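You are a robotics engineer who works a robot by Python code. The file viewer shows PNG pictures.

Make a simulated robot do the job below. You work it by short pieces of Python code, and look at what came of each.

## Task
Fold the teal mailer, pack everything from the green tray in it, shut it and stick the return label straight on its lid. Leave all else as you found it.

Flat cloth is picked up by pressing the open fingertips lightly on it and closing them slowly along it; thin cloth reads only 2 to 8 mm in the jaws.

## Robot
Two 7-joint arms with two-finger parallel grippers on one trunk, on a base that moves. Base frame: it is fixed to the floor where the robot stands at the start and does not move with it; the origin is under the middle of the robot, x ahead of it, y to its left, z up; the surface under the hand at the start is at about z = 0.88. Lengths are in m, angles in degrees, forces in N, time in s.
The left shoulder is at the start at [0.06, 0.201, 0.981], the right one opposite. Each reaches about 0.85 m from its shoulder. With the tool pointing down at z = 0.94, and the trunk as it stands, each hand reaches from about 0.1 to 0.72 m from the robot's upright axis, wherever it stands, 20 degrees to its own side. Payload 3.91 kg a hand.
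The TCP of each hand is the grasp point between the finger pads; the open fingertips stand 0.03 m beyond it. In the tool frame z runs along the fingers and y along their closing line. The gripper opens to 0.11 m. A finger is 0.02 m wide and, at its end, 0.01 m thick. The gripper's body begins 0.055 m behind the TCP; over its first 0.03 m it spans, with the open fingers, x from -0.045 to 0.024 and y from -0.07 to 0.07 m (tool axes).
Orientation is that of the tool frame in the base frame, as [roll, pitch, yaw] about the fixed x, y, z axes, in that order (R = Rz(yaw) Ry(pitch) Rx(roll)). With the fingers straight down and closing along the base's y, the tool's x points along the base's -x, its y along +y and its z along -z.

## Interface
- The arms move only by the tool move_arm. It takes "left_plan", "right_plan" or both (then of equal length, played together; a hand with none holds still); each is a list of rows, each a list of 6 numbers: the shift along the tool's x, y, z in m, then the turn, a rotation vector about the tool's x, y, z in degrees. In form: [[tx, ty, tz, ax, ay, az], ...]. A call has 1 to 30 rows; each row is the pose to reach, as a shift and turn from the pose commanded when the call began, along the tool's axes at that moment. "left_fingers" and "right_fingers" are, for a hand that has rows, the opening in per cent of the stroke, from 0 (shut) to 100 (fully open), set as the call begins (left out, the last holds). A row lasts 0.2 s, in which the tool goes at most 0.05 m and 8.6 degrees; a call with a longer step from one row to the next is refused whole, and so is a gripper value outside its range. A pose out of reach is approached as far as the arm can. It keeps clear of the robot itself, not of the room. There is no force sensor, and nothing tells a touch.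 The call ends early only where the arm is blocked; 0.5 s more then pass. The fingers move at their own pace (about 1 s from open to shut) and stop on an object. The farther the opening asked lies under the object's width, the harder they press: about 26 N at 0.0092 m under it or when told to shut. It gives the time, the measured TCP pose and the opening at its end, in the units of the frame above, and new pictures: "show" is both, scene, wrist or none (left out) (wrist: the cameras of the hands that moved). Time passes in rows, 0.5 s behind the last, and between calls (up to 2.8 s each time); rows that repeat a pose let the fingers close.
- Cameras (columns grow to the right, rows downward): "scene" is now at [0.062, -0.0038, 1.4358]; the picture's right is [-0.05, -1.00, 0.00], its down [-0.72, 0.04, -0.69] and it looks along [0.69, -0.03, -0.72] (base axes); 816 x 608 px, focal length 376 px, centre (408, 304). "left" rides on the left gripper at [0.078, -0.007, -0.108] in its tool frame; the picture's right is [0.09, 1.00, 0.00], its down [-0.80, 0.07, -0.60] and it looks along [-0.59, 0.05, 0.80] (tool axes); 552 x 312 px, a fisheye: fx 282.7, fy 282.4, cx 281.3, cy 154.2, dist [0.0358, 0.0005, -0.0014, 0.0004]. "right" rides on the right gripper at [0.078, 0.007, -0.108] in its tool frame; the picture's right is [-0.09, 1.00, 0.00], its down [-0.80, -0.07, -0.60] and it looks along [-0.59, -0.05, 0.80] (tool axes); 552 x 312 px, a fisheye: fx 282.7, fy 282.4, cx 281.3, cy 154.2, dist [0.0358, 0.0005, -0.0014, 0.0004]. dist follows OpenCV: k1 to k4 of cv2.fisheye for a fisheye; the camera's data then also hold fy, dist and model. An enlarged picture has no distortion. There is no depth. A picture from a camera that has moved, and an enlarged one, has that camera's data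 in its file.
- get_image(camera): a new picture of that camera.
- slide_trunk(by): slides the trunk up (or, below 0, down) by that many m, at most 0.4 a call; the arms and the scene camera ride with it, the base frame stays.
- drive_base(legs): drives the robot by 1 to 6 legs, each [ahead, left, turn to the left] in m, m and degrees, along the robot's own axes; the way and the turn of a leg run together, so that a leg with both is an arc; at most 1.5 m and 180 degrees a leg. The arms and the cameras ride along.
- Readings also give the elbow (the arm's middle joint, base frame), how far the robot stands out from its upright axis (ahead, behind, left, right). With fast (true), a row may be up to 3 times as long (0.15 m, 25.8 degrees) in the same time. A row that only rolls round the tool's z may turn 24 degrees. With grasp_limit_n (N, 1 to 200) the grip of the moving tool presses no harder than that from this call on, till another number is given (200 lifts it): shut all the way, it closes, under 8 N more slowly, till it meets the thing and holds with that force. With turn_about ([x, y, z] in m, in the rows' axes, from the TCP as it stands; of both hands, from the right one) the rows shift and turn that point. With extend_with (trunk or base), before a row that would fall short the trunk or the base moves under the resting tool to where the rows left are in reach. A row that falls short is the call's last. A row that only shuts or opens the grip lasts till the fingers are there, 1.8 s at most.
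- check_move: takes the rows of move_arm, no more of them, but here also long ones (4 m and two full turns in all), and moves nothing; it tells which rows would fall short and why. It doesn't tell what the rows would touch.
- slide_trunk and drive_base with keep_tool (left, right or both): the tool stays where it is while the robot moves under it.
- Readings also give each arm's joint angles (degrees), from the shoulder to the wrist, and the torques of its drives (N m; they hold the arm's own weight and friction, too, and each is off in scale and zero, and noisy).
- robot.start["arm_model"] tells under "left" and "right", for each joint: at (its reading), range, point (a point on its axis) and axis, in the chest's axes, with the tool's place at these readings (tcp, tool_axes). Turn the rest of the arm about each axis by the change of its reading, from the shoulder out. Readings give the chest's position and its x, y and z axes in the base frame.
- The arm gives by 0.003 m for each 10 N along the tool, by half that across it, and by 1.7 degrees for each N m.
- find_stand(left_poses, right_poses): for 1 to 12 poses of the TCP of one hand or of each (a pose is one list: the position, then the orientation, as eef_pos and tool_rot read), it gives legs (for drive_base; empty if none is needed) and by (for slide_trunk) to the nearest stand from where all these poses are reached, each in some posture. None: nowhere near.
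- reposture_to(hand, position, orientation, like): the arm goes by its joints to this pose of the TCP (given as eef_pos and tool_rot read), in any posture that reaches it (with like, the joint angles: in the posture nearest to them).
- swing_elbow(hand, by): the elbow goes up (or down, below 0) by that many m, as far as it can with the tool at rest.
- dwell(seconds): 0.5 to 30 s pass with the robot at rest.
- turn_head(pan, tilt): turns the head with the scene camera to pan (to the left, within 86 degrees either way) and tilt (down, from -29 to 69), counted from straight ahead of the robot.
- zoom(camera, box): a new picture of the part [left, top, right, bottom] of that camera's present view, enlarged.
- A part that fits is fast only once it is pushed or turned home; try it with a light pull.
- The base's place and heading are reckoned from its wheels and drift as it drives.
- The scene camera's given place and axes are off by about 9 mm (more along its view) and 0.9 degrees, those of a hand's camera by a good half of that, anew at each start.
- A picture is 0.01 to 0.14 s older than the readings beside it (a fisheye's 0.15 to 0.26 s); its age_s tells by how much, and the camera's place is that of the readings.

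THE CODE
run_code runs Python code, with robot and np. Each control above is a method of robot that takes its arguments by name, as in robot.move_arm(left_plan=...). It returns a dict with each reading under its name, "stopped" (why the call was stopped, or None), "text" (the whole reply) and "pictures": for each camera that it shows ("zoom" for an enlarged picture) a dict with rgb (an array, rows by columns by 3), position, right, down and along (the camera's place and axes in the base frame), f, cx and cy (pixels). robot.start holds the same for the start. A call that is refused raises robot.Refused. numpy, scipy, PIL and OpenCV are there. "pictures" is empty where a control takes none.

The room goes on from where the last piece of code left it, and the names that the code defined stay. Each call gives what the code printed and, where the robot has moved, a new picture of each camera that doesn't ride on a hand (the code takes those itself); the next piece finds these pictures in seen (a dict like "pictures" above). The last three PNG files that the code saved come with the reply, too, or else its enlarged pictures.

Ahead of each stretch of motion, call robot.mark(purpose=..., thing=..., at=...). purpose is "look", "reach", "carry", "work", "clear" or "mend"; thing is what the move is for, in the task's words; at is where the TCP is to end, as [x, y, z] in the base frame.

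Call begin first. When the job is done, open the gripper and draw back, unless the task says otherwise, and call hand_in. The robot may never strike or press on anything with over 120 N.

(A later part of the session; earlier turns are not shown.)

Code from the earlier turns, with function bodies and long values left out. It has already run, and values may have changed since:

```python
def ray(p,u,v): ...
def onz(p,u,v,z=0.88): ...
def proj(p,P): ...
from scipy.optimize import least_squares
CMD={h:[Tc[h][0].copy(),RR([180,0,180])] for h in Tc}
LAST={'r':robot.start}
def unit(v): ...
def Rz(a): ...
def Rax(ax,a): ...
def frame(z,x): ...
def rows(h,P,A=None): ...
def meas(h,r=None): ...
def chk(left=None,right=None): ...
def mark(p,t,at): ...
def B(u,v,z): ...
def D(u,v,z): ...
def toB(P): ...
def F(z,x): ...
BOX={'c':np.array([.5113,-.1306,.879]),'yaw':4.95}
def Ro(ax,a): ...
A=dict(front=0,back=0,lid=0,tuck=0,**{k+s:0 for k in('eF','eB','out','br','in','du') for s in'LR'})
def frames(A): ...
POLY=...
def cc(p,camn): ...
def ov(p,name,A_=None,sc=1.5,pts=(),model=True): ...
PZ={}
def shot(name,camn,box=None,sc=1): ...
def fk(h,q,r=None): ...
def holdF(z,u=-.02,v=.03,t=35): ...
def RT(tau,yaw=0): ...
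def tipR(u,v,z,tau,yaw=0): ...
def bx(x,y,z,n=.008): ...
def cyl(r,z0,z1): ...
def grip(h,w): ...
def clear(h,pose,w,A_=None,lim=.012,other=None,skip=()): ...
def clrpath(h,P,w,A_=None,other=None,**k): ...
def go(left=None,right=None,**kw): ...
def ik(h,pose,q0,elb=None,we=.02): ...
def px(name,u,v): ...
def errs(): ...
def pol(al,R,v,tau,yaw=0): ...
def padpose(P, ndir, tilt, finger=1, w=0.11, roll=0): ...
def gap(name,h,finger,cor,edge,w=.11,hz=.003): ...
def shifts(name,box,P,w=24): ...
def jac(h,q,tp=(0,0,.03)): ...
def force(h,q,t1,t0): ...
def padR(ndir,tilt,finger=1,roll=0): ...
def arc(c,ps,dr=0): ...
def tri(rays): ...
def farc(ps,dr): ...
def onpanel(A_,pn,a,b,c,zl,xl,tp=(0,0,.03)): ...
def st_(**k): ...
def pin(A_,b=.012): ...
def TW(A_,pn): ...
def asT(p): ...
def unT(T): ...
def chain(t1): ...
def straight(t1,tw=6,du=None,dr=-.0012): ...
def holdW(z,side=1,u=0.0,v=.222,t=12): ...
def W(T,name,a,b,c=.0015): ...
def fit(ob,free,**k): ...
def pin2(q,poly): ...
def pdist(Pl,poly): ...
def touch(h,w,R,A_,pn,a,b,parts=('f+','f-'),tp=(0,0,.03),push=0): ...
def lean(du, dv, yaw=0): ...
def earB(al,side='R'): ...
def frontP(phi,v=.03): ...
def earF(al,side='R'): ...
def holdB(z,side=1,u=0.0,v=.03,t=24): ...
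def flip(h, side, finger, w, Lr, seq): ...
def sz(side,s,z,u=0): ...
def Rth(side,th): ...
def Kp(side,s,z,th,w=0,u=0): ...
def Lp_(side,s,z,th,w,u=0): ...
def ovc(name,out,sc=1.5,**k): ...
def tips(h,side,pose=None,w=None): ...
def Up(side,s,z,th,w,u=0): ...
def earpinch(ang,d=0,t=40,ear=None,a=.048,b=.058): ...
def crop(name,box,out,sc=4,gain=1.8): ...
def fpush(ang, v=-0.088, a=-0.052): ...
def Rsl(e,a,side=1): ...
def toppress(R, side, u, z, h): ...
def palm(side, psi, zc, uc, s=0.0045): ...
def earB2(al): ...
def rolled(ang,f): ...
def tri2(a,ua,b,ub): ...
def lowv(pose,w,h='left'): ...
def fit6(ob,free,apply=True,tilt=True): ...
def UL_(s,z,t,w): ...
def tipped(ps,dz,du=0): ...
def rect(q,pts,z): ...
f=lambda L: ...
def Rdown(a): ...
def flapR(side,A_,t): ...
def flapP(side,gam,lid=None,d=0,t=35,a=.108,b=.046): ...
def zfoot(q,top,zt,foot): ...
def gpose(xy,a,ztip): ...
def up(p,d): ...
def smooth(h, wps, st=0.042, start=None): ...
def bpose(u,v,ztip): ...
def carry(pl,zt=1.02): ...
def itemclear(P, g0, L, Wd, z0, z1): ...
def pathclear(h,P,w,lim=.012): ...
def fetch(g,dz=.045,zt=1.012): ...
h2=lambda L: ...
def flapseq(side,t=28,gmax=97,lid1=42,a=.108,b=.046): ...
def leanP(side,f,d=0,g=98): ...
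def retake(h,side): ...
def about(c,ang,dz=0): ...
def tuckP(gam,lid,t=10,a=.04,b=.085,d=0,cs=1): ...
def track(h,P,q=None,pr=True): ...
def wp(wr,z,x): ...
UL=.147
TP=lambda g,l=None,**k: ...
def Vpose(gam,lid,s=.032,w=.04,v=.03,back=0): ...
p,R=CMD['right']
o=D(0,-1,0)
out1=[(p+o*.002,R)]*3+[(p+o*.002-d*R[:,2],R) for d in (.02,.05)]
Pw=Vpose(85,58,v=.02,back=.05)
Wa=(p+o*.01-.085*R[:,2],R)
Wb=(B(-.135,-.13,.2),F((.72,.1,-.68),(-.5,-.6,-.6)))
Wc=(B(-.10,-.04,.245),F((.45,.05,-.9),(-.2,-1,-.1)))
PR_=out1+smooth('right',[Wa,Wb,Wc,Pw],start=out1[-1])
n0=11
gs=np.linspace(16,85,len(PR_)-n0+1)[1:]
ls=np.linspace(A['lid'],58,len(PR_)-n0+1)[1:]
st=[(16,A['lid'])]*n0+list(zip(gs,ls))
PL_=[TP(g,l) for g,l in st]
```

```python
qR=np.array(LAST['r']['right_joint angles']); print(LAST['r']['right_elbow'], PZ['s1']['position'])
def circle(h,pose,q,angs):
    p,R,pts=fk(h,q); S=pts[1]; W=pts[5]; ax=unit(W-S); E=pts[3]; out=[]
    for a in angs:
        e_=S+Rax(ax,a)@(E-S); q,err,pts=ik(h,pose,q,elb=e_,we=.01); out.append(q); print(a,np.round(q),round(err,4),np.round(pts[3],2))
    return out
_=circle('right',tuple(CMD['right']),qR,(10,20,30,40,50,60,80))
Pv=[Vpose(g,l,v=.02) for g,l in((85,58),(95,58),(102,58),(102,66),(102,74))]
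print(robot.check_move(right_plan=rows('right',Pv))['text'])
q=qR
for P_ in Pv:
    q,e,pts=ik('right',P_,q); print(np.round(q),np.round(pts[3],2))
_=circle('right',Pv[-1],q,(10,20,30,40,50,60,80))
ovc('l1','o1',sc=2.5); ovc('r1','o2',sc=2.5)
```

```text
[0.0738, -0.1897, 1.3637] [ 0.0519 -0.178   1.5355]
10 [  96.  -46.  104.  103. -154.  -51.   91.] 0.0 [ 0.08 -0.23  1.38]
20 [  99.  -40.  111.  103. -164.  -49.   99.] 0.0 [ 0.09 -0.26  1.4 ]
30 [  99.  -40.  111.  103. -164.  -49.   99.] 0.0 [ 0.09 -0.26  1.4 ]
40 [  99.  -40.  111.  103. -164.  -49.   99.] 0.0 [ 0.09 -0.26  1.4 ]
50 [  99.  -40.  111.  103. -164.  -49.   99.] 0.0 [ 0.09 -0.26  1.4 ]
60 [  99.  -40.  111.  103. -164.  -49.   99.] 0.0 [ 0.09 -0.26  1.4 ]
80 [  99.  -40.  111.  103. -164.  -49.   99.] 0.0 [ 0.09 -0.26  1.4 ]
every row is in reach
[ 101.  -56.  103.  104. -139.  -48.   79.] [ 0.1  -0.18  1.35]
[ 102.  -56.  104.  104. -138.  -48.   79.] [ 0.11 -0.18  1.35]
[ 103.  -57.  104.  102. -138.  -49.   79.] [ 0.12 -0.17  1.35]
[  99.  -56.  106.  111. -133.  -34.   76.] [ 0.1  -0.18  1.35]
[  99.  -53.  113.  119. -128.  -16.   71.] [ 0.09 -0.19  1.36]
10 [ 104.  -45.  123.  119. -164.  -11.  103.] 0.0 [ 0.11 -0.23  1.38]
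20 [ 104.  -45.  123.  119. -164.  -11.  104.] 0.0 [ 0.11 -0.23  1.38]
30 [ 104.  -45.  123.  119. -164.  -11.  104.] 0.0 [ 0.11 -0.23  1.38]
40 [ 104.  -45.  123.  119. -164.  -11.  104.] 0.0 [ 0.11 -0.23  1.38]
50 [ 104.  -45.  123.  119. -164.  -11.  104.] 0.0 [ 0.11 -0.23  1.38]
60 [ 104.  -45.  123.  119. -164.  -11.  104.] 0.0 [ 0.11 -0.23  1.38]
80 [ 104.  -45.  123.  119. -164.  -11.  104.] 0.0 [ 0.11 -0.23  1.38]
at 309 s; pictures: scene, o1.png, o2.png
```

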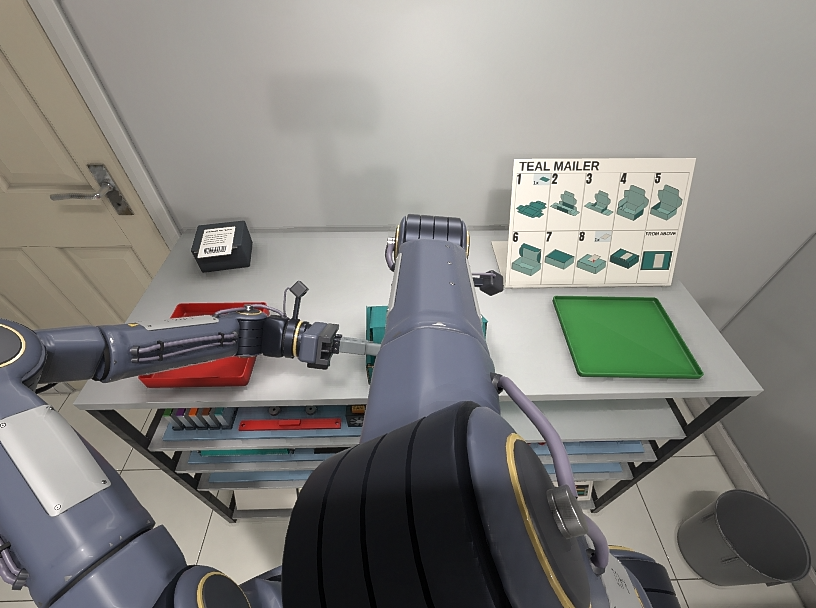

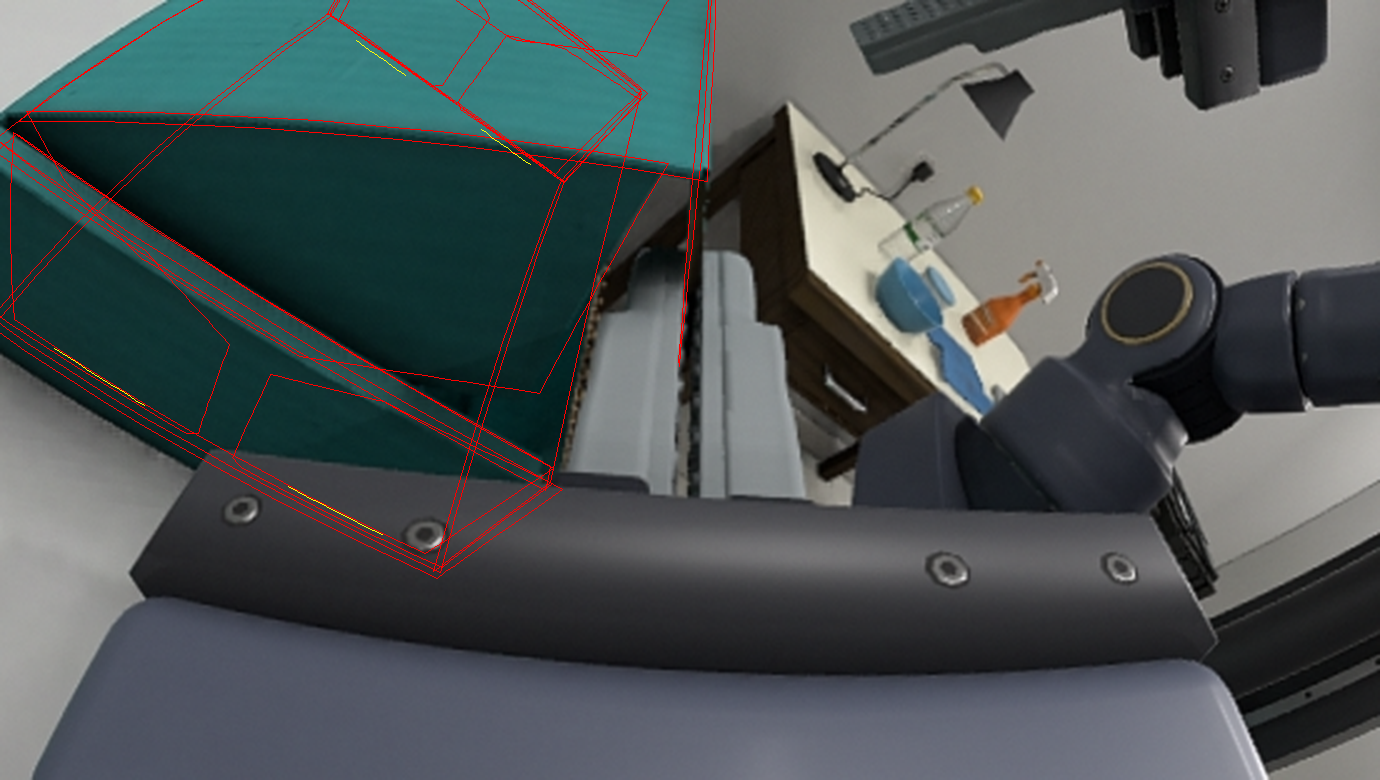

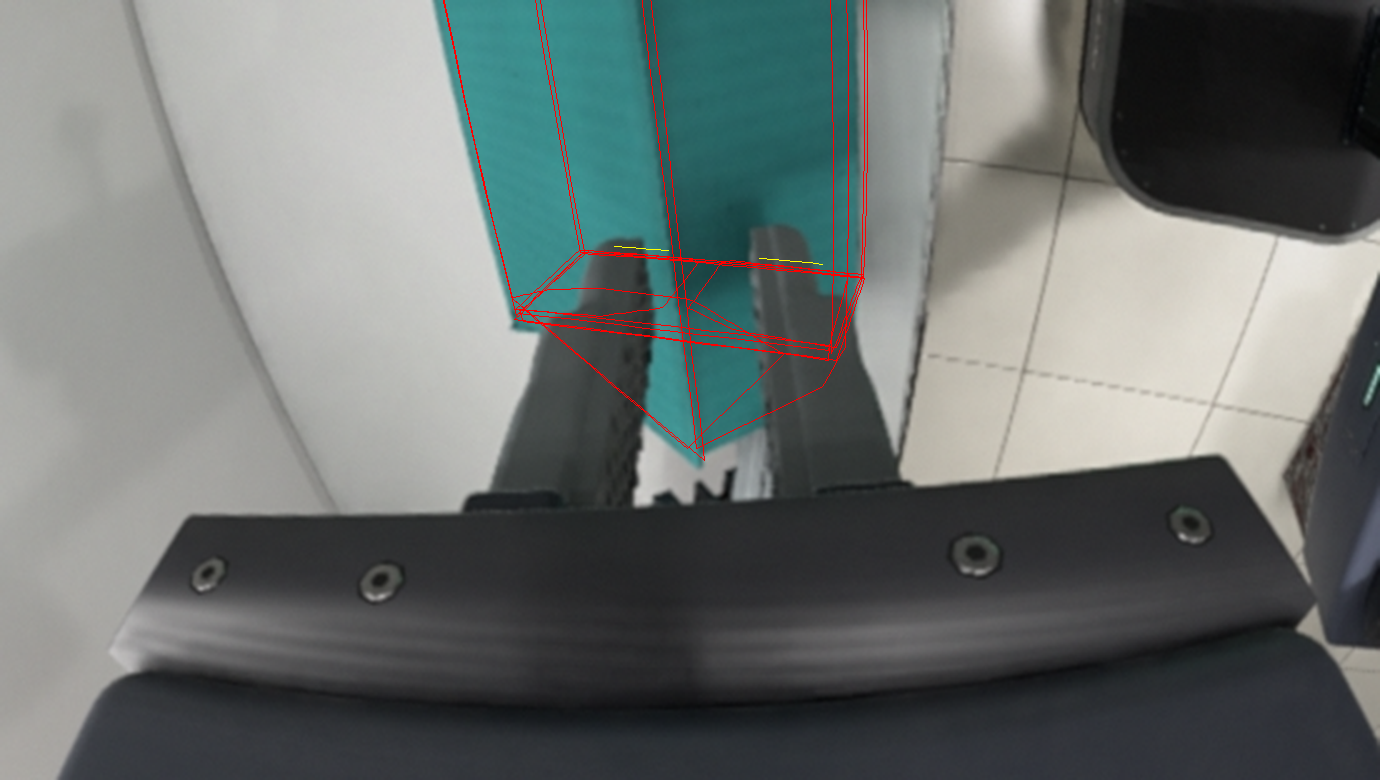

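```python
Pv=Vpose(85,58,v=.03,back=.002)
P=smooth('right',[Vpose(85,58,v=.03,back=.025),Pv],st=.015)
print(len(P),pathclear('right',P,.04))
mark('reach','lid and tuck flap',Pv[0])
go(right=P,rf=36.4)
errs()
shot('l1','left',sc=2); shot('r1','right',sc=2); ovc('r1','o2',sc=2.5)
```

```text
4 {'f+:tuck': 1, 'f-:lid': 0}
left pos [ 0.4396 -0.0918  1.0005] err mm [-0.5  1.  -0.5] rot err [0.1 0.6 0.4] w 0.002 q [35.8, 54.7, 38.5, 99.5, -144.0, -56.0, -88.3]
right pos [ 0.4595 -0.1735  1.0391] err mm [ 2.2  2.5 -1.4] rot err [-0.1  0.   0.2] w 0.0406 q [99.7, -57.6, 102.5, 103.1, -137.7, -49.3, 80.3]
left cam err [-0.   1.7 -0.5] torq [-5.31, -13.88, 6.97, -1.28, 0.9, -0.92, -0.13]
right cam err [-0.1  3.5  1. ] torq [-2.41, 10.14, -3.32, -4.78, -0.05, -0.04, -0.24]
at 310 s; pictures: scene, l1.png, r1.png, o2.png
```

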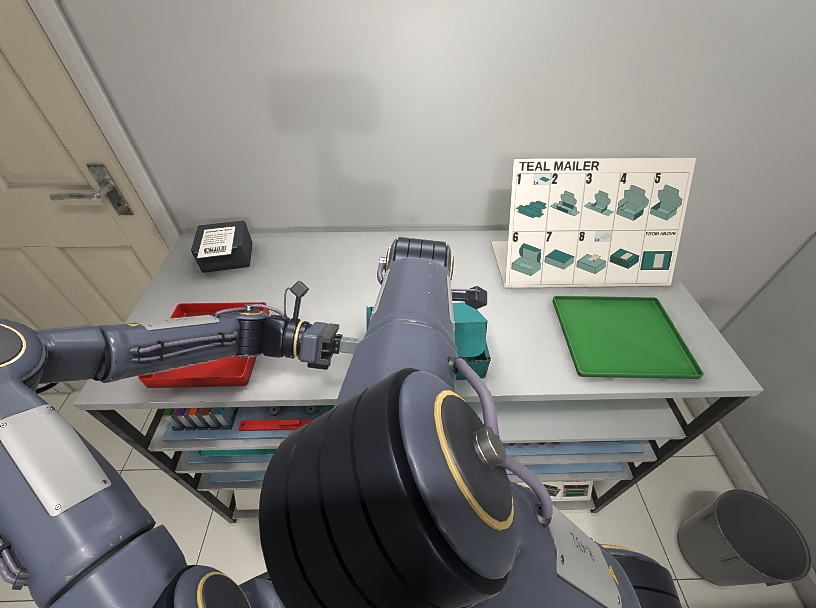

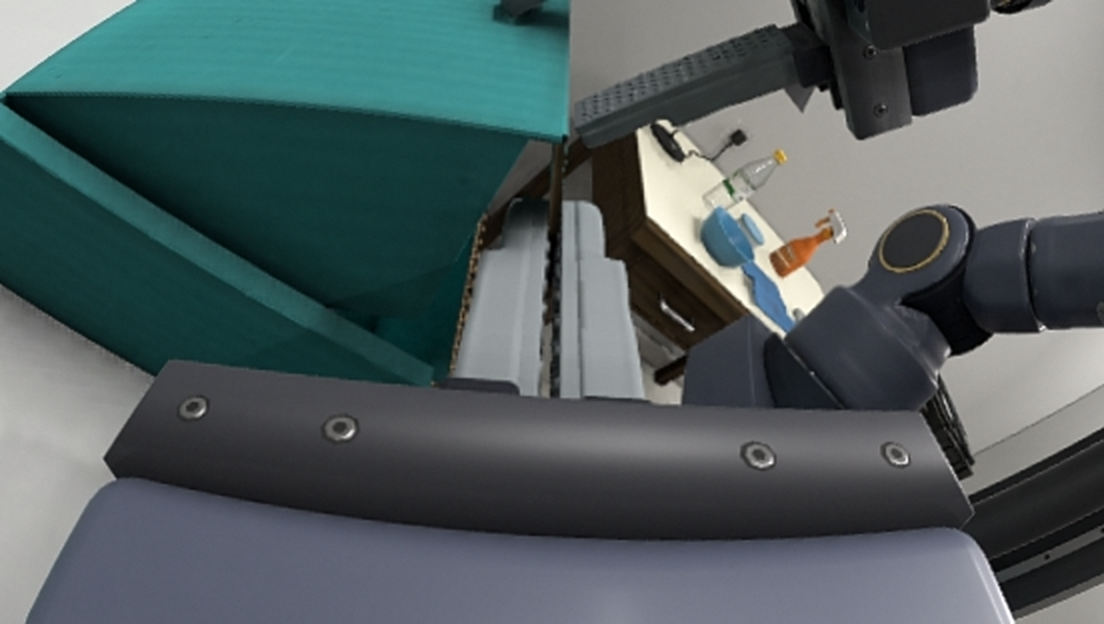

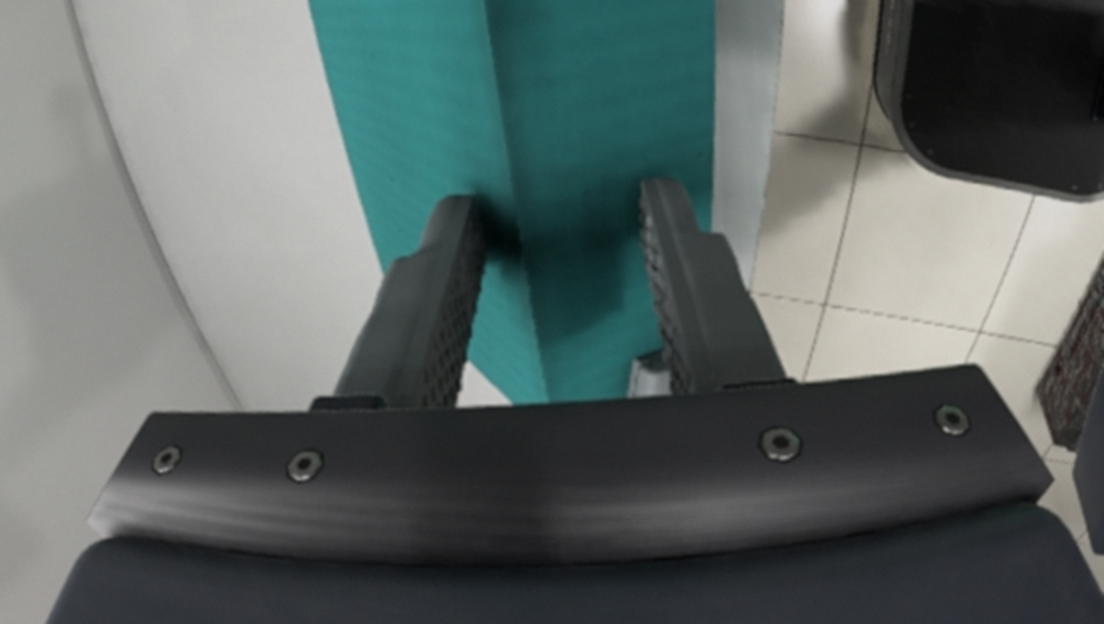

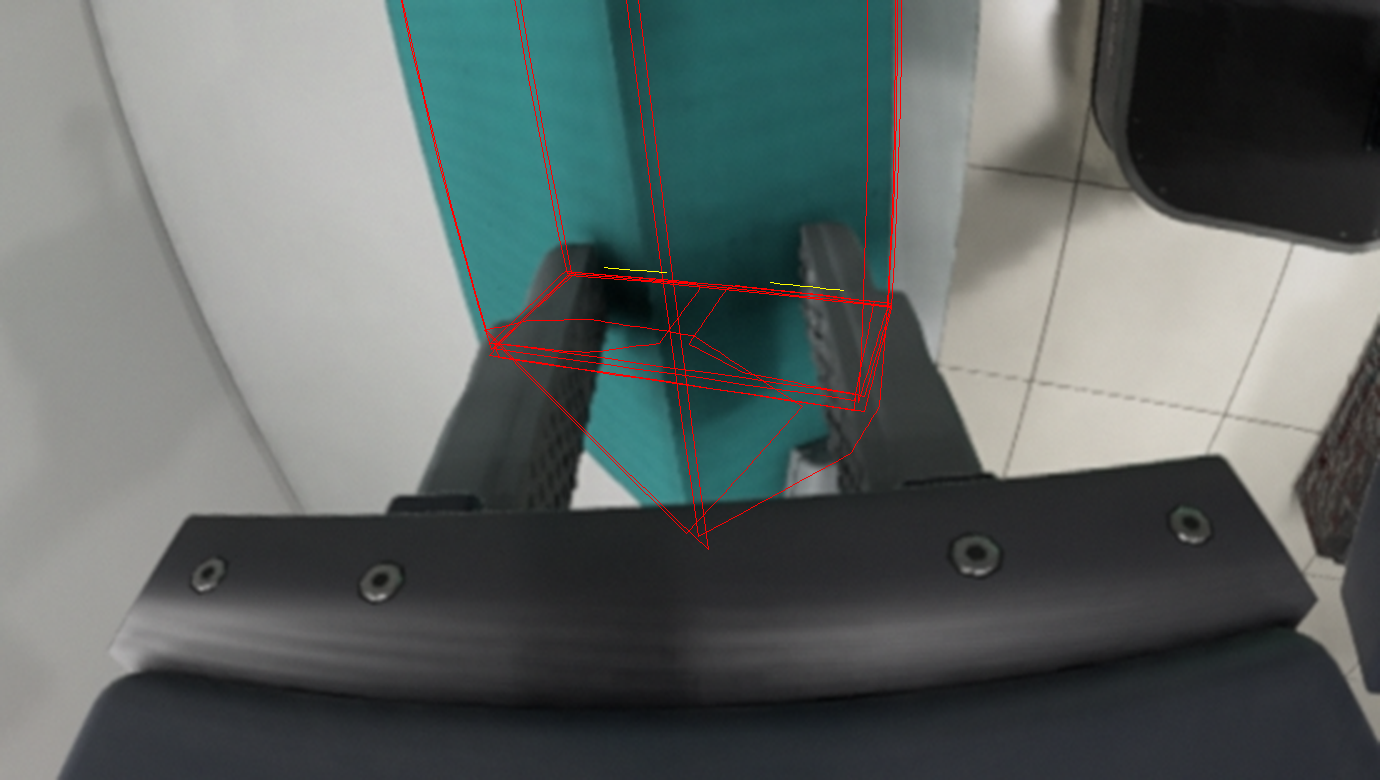

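```python
shot('lz','left',box=[225,0,345,120],sc=1.6); shot('rz','right',box=[190,30,390,200],sc=1.6); shot('sz','scene',box=[430,290,520,390])
ovc('sz','o1',sc=1.2)
```

```text
at 310 s; pictures: rz.png, sz.png, o1.png
```

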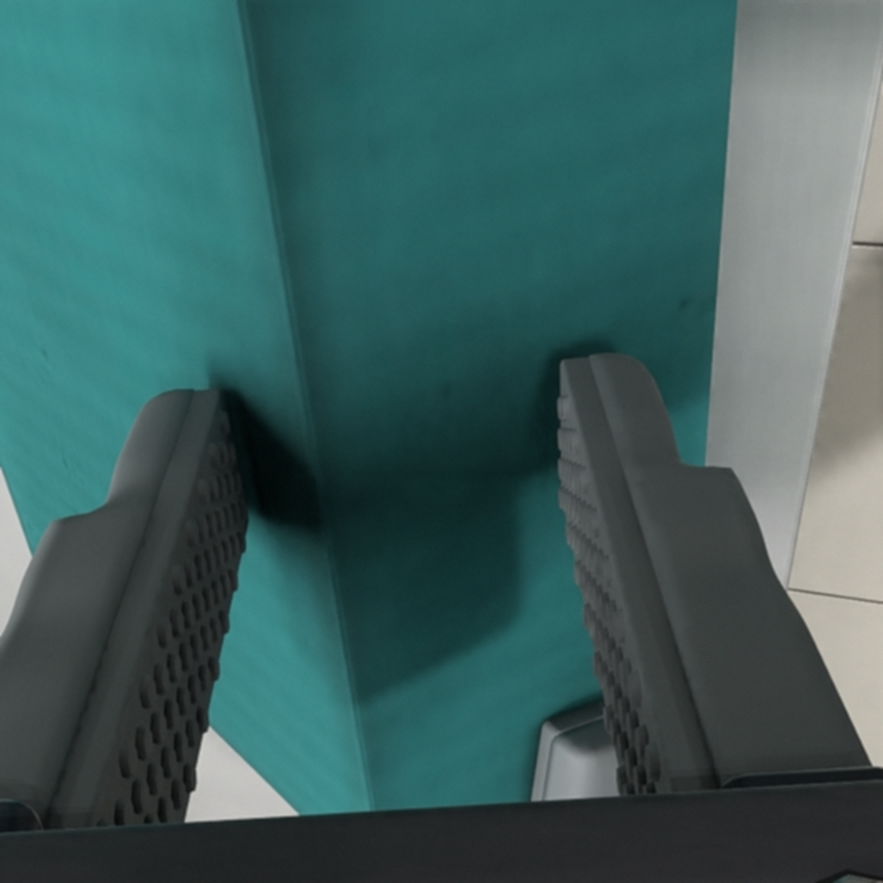

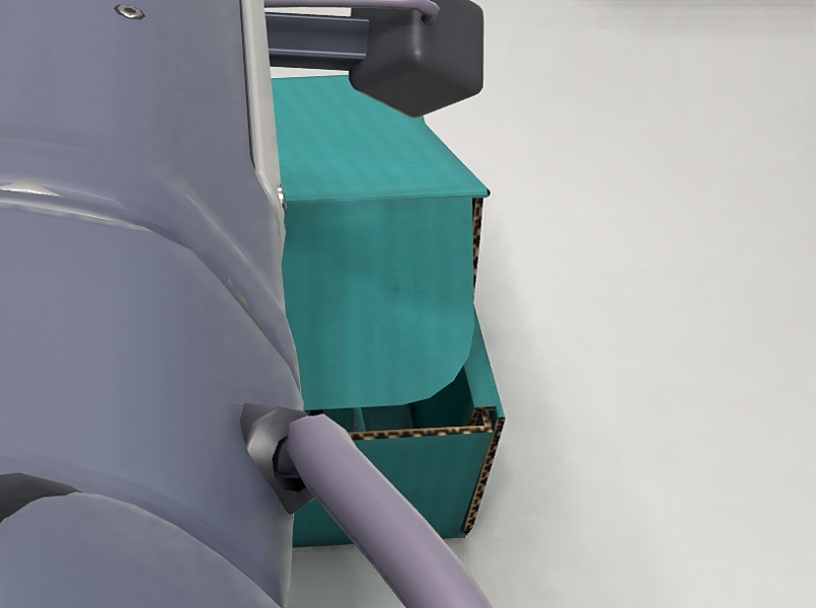

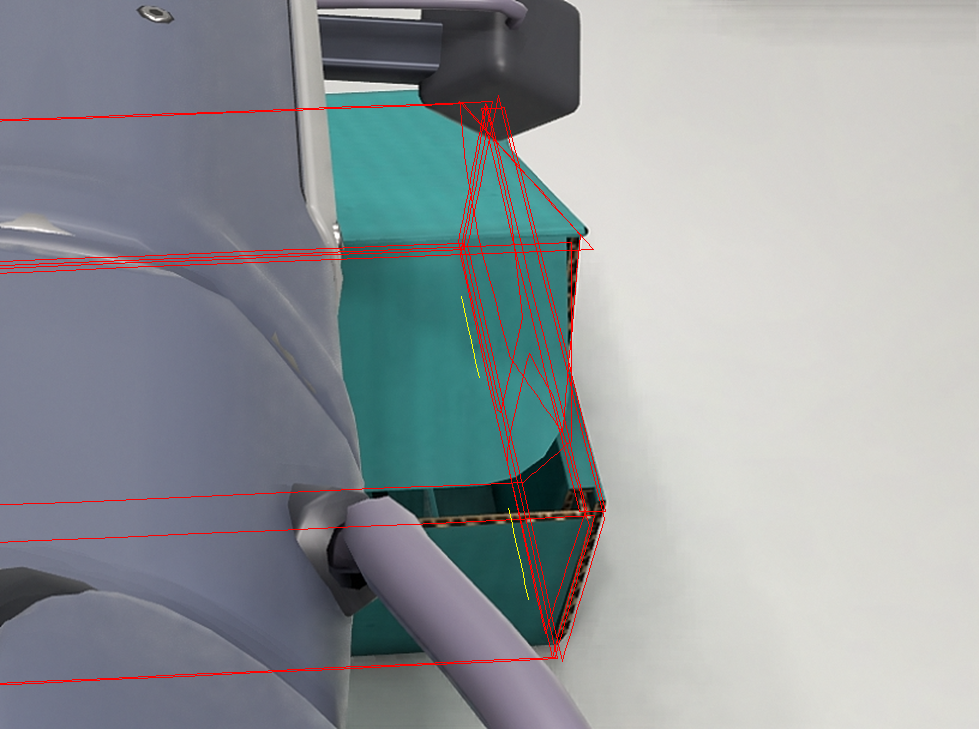

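```python
LT=.06
def fit7(ob,free,dims=True,apply=True,prior={}):
    global UL,LT
    c0=BOX['c'].copy(); y0=BOX['yaw']; UL0,LT0=UL,LT
    def rs(x):
        global UL
        UL=UL0+x[3]/1000; lt=LT0+x[4]/1000
        A_=dict(A); A_.update(zip(free,x[5:])); T=frames(A_); r=[]
        c=c0+np.r_[x[:2],0]/1000; R=Rz(y0+x[2])
        for o in ob:
            im,pn,a,b,u,v=o[:6]; p=PZ[im]; sc=p['sc']; q=cc(p,p['cam']); uv=((u+.5)/sc-.5,(v+.5)/sc-.5)
            a=UL if a=='UL' else lt if a=='LT' else a
            P=c+R@((T[pn]@np.array([a or 0,b or 0,(o[6] if len(o)>6 else 0)*.0015,1]))[:3])
            if a is None or b is None:
                e=R@T[pn][:3,0 if a is None else 1]; o_,d=ray(q,*uv); r.append((P-o_)@unit(np.cross(d,e))*1000)
            else: r+=list((proj(q,P)[0]-uv)*np.linalg.norm(P-q['position'])/q['f']*1000)
        n=len(r); r+=list(x[:3]*.02)+list(x[3:5]*(.1 if dims else 100))+[(A_[k]-v_)*w_ for k,(v_,w_) in prior.items()]
        rs.n=n; return np.array(r)
    s=least_squares(rs,np.r_[0,0,0,0,0,[A[k] for k in free]].astype(float))
    print('shift mm,yaw',np.round(s.x[:3],1),'UL,LT',round(UL0+s.x[3]/1000,4),round(LT0+s.x[4]/1000,4),{k:round(float(a),1) for k,a in zip(free,s.x[5:])},'res',np.round(s.fun[:rs.n],1))
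    UL=UL0
    if apply:
        BOX['c']=c0+np.r_[s.x[:2],0]/1000; BOX['yaw']=float(y0+s.x[2]); A.update(zip(free,map(float,s.x[5:]))); UL=UL0+s.x[3]/1000; LT=LT0+s.x[4]/1000
        POLY['lid']=[(0,-.105),(0,.105),(UL,.105),(UL,-.105)]; POLY['tuck']=[(0,-.1),(0,.1),(LT-.016,.1),(LT-.005,.095),(LT,.084),(LT,-.084),(LT-.005,-.095),(LT-.016,-.1)]; print(BOX)
ob=[('sz','lid','UL',-.105,487,193),('sz','lid','UL',None,300,199),('sz','tuck','LT',None,330,409,-1),('sz','tuck','LT',None,400,405,-1),
    ('sz','front',-.0666,None,380,435),('sz','front',-.0666,None,470,429),('sz','front',0,None,320,546,-1),('sz','front',0,None,440,539,-1),
    ('sz','lid',0,None,285,78,-1),('sz','lid',0,None,345,75,-1),
    ('rz','lid','UL',None,248,20),('rz','lid','UL',None,302,380),('rz','lid','UL',None,368,790),('rz','tuck','LT',None,735,30,-1),('rz','tuck','LT',None,708,450,-1),
    ('r1','back',.0666,None,310,5,-1),('r1','back',.0666,None,380,265,-1),
    ('l1','lid','UL',.105,564,138),('l1','lid',0,.105,6,97),('l1','tuck',0,None,570,10,-1)]
fit7(ob,['lid','tuck','front','back'],apply=False,prior={'front':(89.5,.3),'back':(89.5,.3)})
fit7(ob,['lid','tuck','front','back'],apply=False,prior={'front':(89.5,.3),'back':(89.5,.3),'tuck':(85,1)})
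```

```text
shift mm,yaw [5.  2.2 0.6] UL,LT 0.146 0.0638 {'lid': 54.8, 'tuck': 87.3, 'front': 87.2, 'back': 92.0} res [ 0.3 -0.5 -0.4  0.1 -0.   0.3 -0.1 -0.2 -0.2  0.4  0.3 -0.  -0.4 -0.4 -0.2  0.2 -1.1 -1.5 -0.6 -0.8 -1.4 -0.7 -0.3]
shift mm,yaw [5.1 2.1 0.6] UL,LT 0.1459 0.0627 {'lid': 54.8, 'tuck': 85.6, 'front': 87.2, 'back': 92.0} res [ 0.2 -0.4 -0.5  0.4  0.4  0.3 -0.1 -0.2 -0.3  0.4  0.3 -0.  -0.4 -0.4 -0.7 -0.3 -1.1 -1.5 -0.9 -0.7 -1.4 -0.8 -0. ]
at 310 s; pictures: none, as the robot has not moved
```

```python
fit7(ob,['lid','tuck','front','back'],apply=True,prior={'front':(89.5,.3),'back':(89.5,.3),'tuck':(85,1)})
def tip(g,l):
    P=(frames(st_(tuck=g,lid=l))['tuck']@np.array([LT,0,-.0015,1]))[:3]; Fr=(frames(A)['front']@np.array([-.0666,0,.0015,1]))[:3]; return np.round((P-Fr)[[0,2]]*1000,1)
for g in (86,100,107):
    print(g,[(l,tuple(tip(g,l))) for l in (55,60,64,68,72)])
Pv=Vpose(A['tuck'],A['lid'],v=.03); print(np.round((Pv[0]-CMD['right'][0])*1000,1))
qL=np.array(LAST['r']['left_joint angles'])
for z,x in (((0,-.7,-.7),(1,0,0)),((0,-.6,-.8),(1,0,0)),((-.08,-.7,-.7),(1,-.4,.4)),((-.15,-.75,-.62),(.6,-.6,.7)),((-.25,-.8,-.55),(0,-.5,1))):
    R=F(z,x); Pb=touch('left',0,R,A,'back',.04,.06,tp=(0,0,.028))
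    q,e,pts=ik('left',Pb,qL); print(z,np.round(toB(Pb[0][None])[0],3),np.round(q),round(e,4),np.round(pts[3],2),clear('left',Pb,0,lim=.02))
```

```text
shift mm,yaw [5.1 2.1 0.6] UL,LT 0.1459 0.0627 {'lid': 54.8, 'tuck': 85.6, 'front': 87.2, 'back': 92.0} res [ 0.2 -0.4 -0.5  0.4  0.4  0.3 -0.1 -0.2 -0.3  0.4  0.3 -0.  -0.4 -0.4 -0.7 -0.3 -1.1 -1.5 -0.9 -0.7 -1.4 -0.8 -0. ]
{'c': array([ 0.524 , -0.1981,  0.8797]), 'yaw': 6.121943480408954}
86 [(55, (np.float64(-11.8), np.float64(30.3))), (60, (np.float64(-13.9), np.float64(16.1))), (64, (np.float64(-14.6), np.float64(4.7))), (68, (np.float64(-14.5), np.float64(-6.8))), (72, (np.float64(-13.6), np.float64(-18.2)))]
100 [(55, (np.float64(1.2), np.float64(22.3))), (60, (np.float64(-0.2), np.float64(9.3))), (64, (np.float64(-0.4), np.float64(-1.2))), (68, (np.float64(0.0), np.float64(-11.6))), (72, (np.float64(1.2), np.float64(-22.0)))]
107 [(55, (np.float64(8.4), np.float64(19.6))), (60, (np.float64(7.2), np.float64(7.2))), (64, (np.float64(7.1), np.float64(-2.7))), (68, (np.float64(7.6), np.float64(-12.7))), (72, (np.float64(8.8), np.float64(-22.5)))]
[ 3.7  1.4 -2.1]
(0, -0.7, -0.7) [0.085 0.08  0.062] [  -2.   61.    5.   64. -155.  -56.   -9.] 0.0 [0.32 0.1  1.24] {'f+:back': 0, 'f+:lid': 2, 'f+:eBL': 20, 'f+:outL': 19, 'f+:brL': 15, 'f+:inL': 15, 'f+:duL': 12, 'f-:back': 0, 'f-:lid': 2, 'f-:eBL': 5, 'f-:outL': 4, 'f-:brL': 4, 'f-:inL': 4, 'f-:duL': 5, 'body:lid': 14, 'body:duL': 14}
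(0, -0.6, -0.8) [0.085 0.077 0.064] [  -8.   60.   -0.   63. -160.  -57.   -3.] 0.0 [0.32 0.07 1.25] {'f+:back': 0, 'f+:lid': 2, 'f+:duL': 19, 'f-:back': 0, 'f-:lid': 2, 'f-:eBL': 13, 'f-:outL': 12, 'f-:brL': 8, 'f-:inL': 8, 'f-:duL': 6, 'body:lid': 14, 'body:duL': 14}
(-0.08, -0.7, -0.7) [0.091 0.08  0.062] [   1.   65.   10.   56. -162.  -63.  -34.] 0.0 [0.33 0.11 1.22] {'f+:back': 0, 'f+:lid': 2, 'f+:eBL': 19, 'f+:outL': 17, 'f+:brL': 16, 'f+:inL': 16, 'f+:duL': 15, 'f-:back': 5, 'f-:lid': 10, 'f-:eBL': 18, 'f-:outL': 16, 'f-:brL': 16, 'f-:inL': 16, 'f-:duL': 15}
(-0.15, -0.75, -0.62) [0.094 0.081 0.06 ] [   4.   69.   17.   49. -164.  -70.  -63.] 0.0 [0.34 0.12 1.18] {'f+:back': 0, 'f+:lid': 5, 'f+:eBL': 16, 'f+:outL': 14, 'f+:brL': 12, 'f+:inL': 12, 'f+:duL': 11, 'f-:back': 9, 'f-:lid': 18, 'f-:outL': 19}
(-0.25, -0.8, -0.55) [0.092 0.082 0.057] [   6.   75.   20.   41. -164.  -80.  -99.] 0.0 [0.35 0.12 1.15] {'f+:back': 0, 'f+:lid': 4, 'f+:eBL': 11, 'f+:outL': 10, 'f+:brL': 13, 'f+:inL': 12, 'f+:duL': 12, 'f-:back': 10, 'f-:lid': 18}
at 310 s; pictures: none, as the robot has not moved
```

```python
Rb=F((-.1,-.72,-.68),(1,-.5,.45)); Pb=touch('left',0,Rb,A,'back',.043,.045,tp=(0,0,.028))
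Pb0=(Pb[0]+D(1,0,0)*.012,Rb)
p,R=CMD['left']; nrm=TW(A,'tuck')[:3,2]; p1=p-nrm*.0015
out=[(p,R),(p1,R),(p1,R),(p1-.015*R[:,2],R),(p1-.038*R[:,2],R)]
W1=(p1-.06*R[:,2]+D(.03,0,.0),R)
W2=(B(.09,.17,.11),F((-.1,-.85,-.5),(.9,-.4,.6)))
W3=(B(.115,.10,.085),Rb)
PL_=out+smooth('left',[W1,W2,W3,Pb0],start=out[-1]); print(len(PL_))
for i,P_ in enumerate(PL_): print(i,clear('left',P_,.009,lim=.015,other=('right',Pv,.04)))
r=chk(PL_+[Pb])
if 'every row is in reach' in r['text']:
    mark('work','lid and tuck flap',Pv[0])
    go(right=[Pv,Pv],quiet=True)
    mark('reach','back wall of the mailer',Pb0[0])
    go(left=PL_,lf=8)
    errs()
    shot('l1','left',sc=2); shot('r1','right',sc=2); shot('sz','scene',box=[430,290,520,390])
```

```text
13
0 {'f+:tuck': 5, 'f-:tuck': 1, 'f-:duL': 0}
1 {'f+:tuck': 6, 'f-:tuck': 0, 'f-:duL': 1}
2 {'f+:tuck': 6, 'f-:tuck': 0, 'f-:duL': 1}
3 {'f+:tuck': 6, 'f-:tuck': 0, 'f-:duL': 5}
4 {'f-:duL': 13}
5 {}
6 {}
7 {}
8 {}
9 {}
10 {}
11 {}
12 {'f+:back': 10, 'f+:lid': 11}
every row is in reach
STOPPED stopped in row 13 (left hand): the arm was blocked; the commanded pose is now the measured one
time_s: 314.2
left_eef_pos: [0.6286, -0.1146, 0.9772]
left_tool_rot: [135.5, -22.7, -21.0]
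left_grip_width: 0.0074
left_joint angles: [-8.3, 65.9, -9.7, 47.3, -140.4, -73.3, -44.5]
left_joint torques: [-6.17, -15.02, 0.84, -3.82, -0.24, -0.38, 0.13]
left_elbow: [0.3359, 0.0573, 1.2241]
right_eef_pos: [0.4608, -0.1745, 1.0373]
right_tool_rot: [-160.6, -0.1, -83.8]
right_grip_width: 0.0401
right_joint angles: [100.3, -57.8, 103.1, 102.7, -137.4, -49.0, 79.7]
right_joint torques: [-2.4, 9.81, -3.99, -6.23, -0.07, 0.3, -0.14]
right_elbow: [0.099, -0.1723, 1.3431]
left joints allow a turn about the tool's z of: [130.0, -220.0]
trunk travel left (down, up): [-0.525, 0.065]
robot x, y, heading: [-0.0155, -0.1826, 5.1]
stands out: [0.745, 0.287, 0.287, 0.288]
chest position: [-0.0072, -0.1813, 1.0801]
chest axes: [[0.996, 0.0888, -0.002], [-0.0889, 0.996, -0.0006], [0.0019, 0.0008, 1.0]]
head pan, tilt: [-2.8, 45.9]
stopped in row 13 (left hand): the arm was blocked; the commanded pose is now the measured one
left pos [ 0.6286 -0.1146  0.9772] err mm [ 8.2  7.5 33.4] rot err [-2.  -1.8  0.6] w 0.0074 q [-8.3, 65.9, -9.7, 47.3, -140.4, -73.3, -44.5]
right pos [ 0.4608 -0.1745  1.0373] err mm [-0.2  0.2 -1.1] rot err [-0.1 -0.2  0.1] w 0.0401 q [100.3, -57.8, 103.1, 102.7, -137.4, -49.0, 79.7]
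Traceback (most recent call last):
  File "code203", line 15, in <module>
    go(left=PL_,lf=8)
    ~~^^^^^^^^^^^^^^^
  File "code28", line 9, in go
    return _go(out.get('left'),out.get('right'),**kw)
  File "code9", line 54, in go
    print('STOPPED',r['stopped']); print(r['text']); report(r); raise RuntimeError('stopped')
                                                                ^^^^^^^^^^^^^^^^^^^^^^^^^^^^^
RuntimeError: stopped
at 314 s; pictures: scene
```

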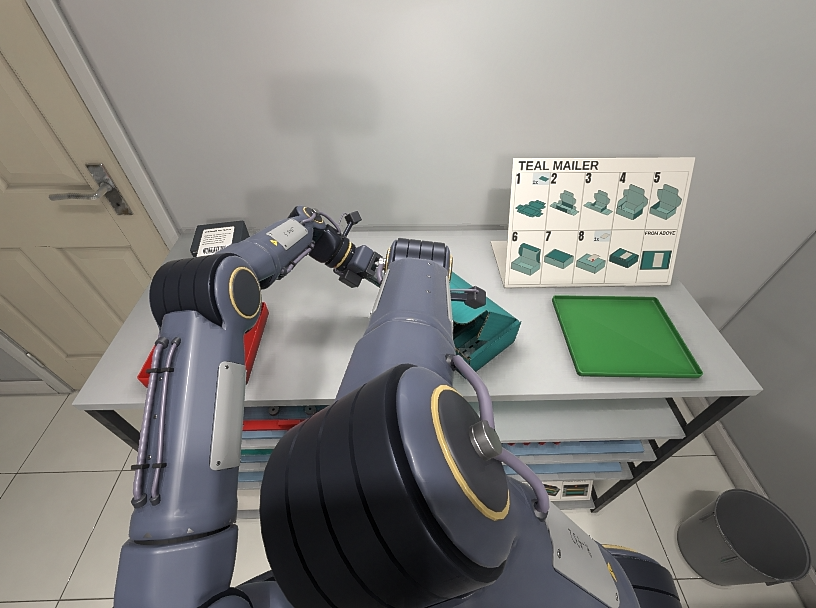

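```python
for h in CMD: CMD[h]=list(meas(h))
shot('l1','left',sc=2); shot('r1','right',sc=2); shot('sz','scene',box=[400,250,560,390])
```

```text
at 314 s; pictures: l1.png, r1.png, sz.png
```

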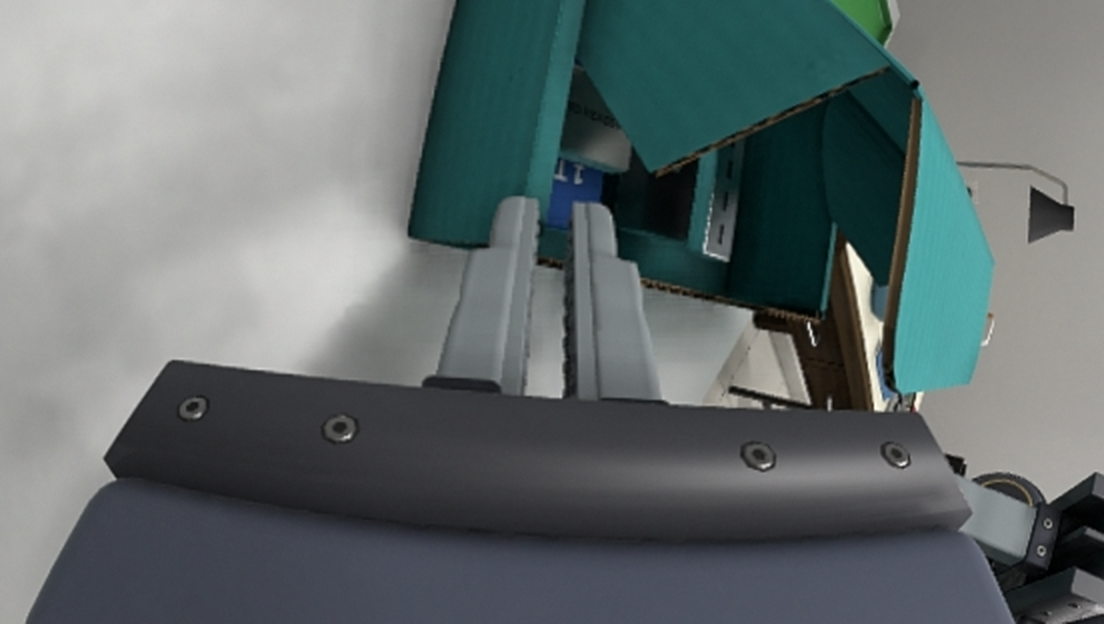

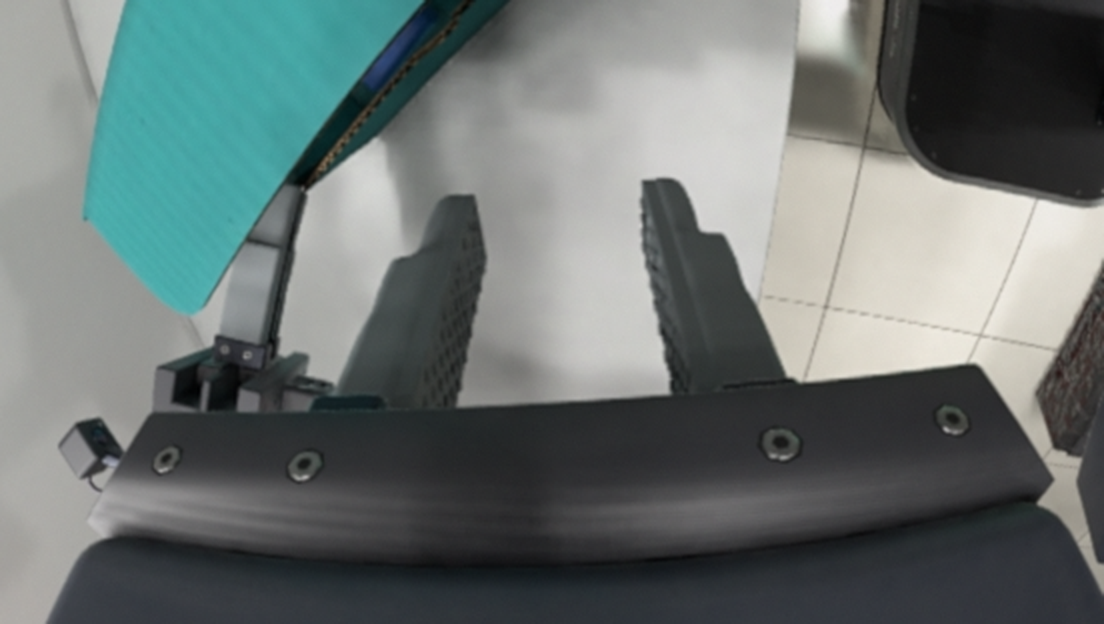

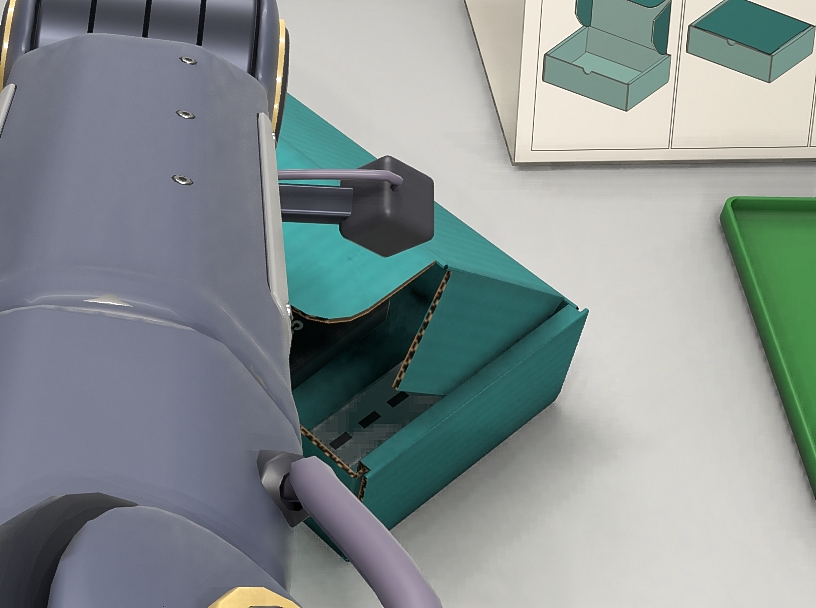

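```python
q=cc(PZ['sz'],'scene')
Pa=onz(q,586,309,.8797+.0715); Pb_=onz(q,362,470,.8797+.0715); print(Pa,Pb_)
Pa=np.ravel(Pa); Pb_=np.ravel(Pb_)
d=unit(Pa-Pb_); yaw=np.degrees(np.arctan2(d[1],d[0])); BOX['yaw']=float(yaw); c=(Pa+Pb_)/2+Rz(yaw)@np.array([0,.115,0]); c[2]=.8797; BOX['c']=c; print(BOX)
A.update(lid=50,tuck=48,front=89,back=90)
ob=[('sz','lid','UL',-.105,441,263),('sz','lid',0,-.105,566,297),('sz','outR',.075,.0*0-.0685,586,310),('sz','outR',.075,0,556,398),('sz','front',-.0666,None,320,443),
    ('sz','back',.0666,None,300,103,-1),('sz','back',.0666,None,500,250,-1),('sz','outR',None,0,420,505,-1),('sz','tuck','LT',None,300,315),('sz','tuck',None,-.1,400,287),('sz','duR',.1205,-.059,396,388),
    ('l1','lid','UL',.105,915,86),('l1','lid','UL',-.105,992,260),('l1','duL',.1205,.059,657,174),('l1','tuck',None,.1,897,300),('l1','outL',-.075,0,410,236),('l1','outL',None,0,450,30,-1),('l1','front',-.0666,None,720,296),
    ('r1','lid','UL',.105,85,217),('r1','tuck','LT',None,300,155),('r1','tuck','LT',None,400,28),('r1','front',-.0666,None,400,72)]
fit7(ob,['lid','tuck','front','back'],dims=False,prior={'front':(89.5,.5),'back':(89.5,.5)})
fit7(ob,['lid','tuck','front','back'],dims=False,prior={'front':(89.5,.5),'back':(89.5,.5)})
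ovc('sz','o1',sc=1.2); ovc('l1','o2',sc=2.5); ovc('r1','o3',sc=2.5)
print(clear('left',tuple(CMD['left']),.0074,lim=.03),clear('right',tuple(CMD['right']),.04,lim=.04))
```

```text
[ 0.5553 -0.3959  0.9512] [ 0.4585 -0.2832  0.9512]
{'c': array([ 0.5942, -0.2646,  0.8797]), 'yaw': -49.36022450667607}
shift mm,yaw [-0.6  1.8  1.4] UL,LT 0.1459 0.0627 {'lid': 45.8, 'tuck': 45.1, 'front': 88.1, 'back': 91.6} res [ 2.2  1.3 -1.3  0.7 -0.1 -1.  -0.4 -0.8 -0.1  0.7  0.5  0.8 -0.3  0.3 -1.3 -0.1 -0.6 -0.6  0.8  2.2 -0.4  2.1  0.8 -0.8  1.3 -1.2 -1.3 -0.  -2.9  1.1  1.3
  1.7]
{'c': array([ 0.5936, -0.2629,  0.8797]), 'yaw': -47.99467211182076}
shift mm,yaw [-0.  0.  0.] UL,LT 0.1459 0.0627 {'lid': 45.8, 'tuck': 45.1, 'front': 88.1, 'back': 91.6} res [ 2.2  1.3 -1.3  0.7 -0.1 -1.  -0.4 -0.8 -0.1  0.7  0.5  0.8 -0.3  0.3 -1.3 -0.1 -0.6 -0.6  0.8  2.2 -0.4  2.1  0.8 -0.8  1.3 -1.2 -1.3 -0.  -2.9  1.1  1.3
  1.7]
{'c': array([ 0.5936, -0.2629,  0.8797]), 'yaw': -47.994652614942765}
{'f+:front': 8, 'f+:eFL': 13, 'f+:outL': 13, 'f+:brL': 8, 'f+:inL': 9, 'f+:duL': 14, 'f-:front': 0, 'f-:eFL': 3, 'f-:outL': 0, 'f-:brL': 1, 'f-:inL': 4, 'f-:duL': 26, 'body:tuck': 23} {'f-:tuck': 29}
at 314 s; pictures: o1.png, o2.png, o3.png
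```

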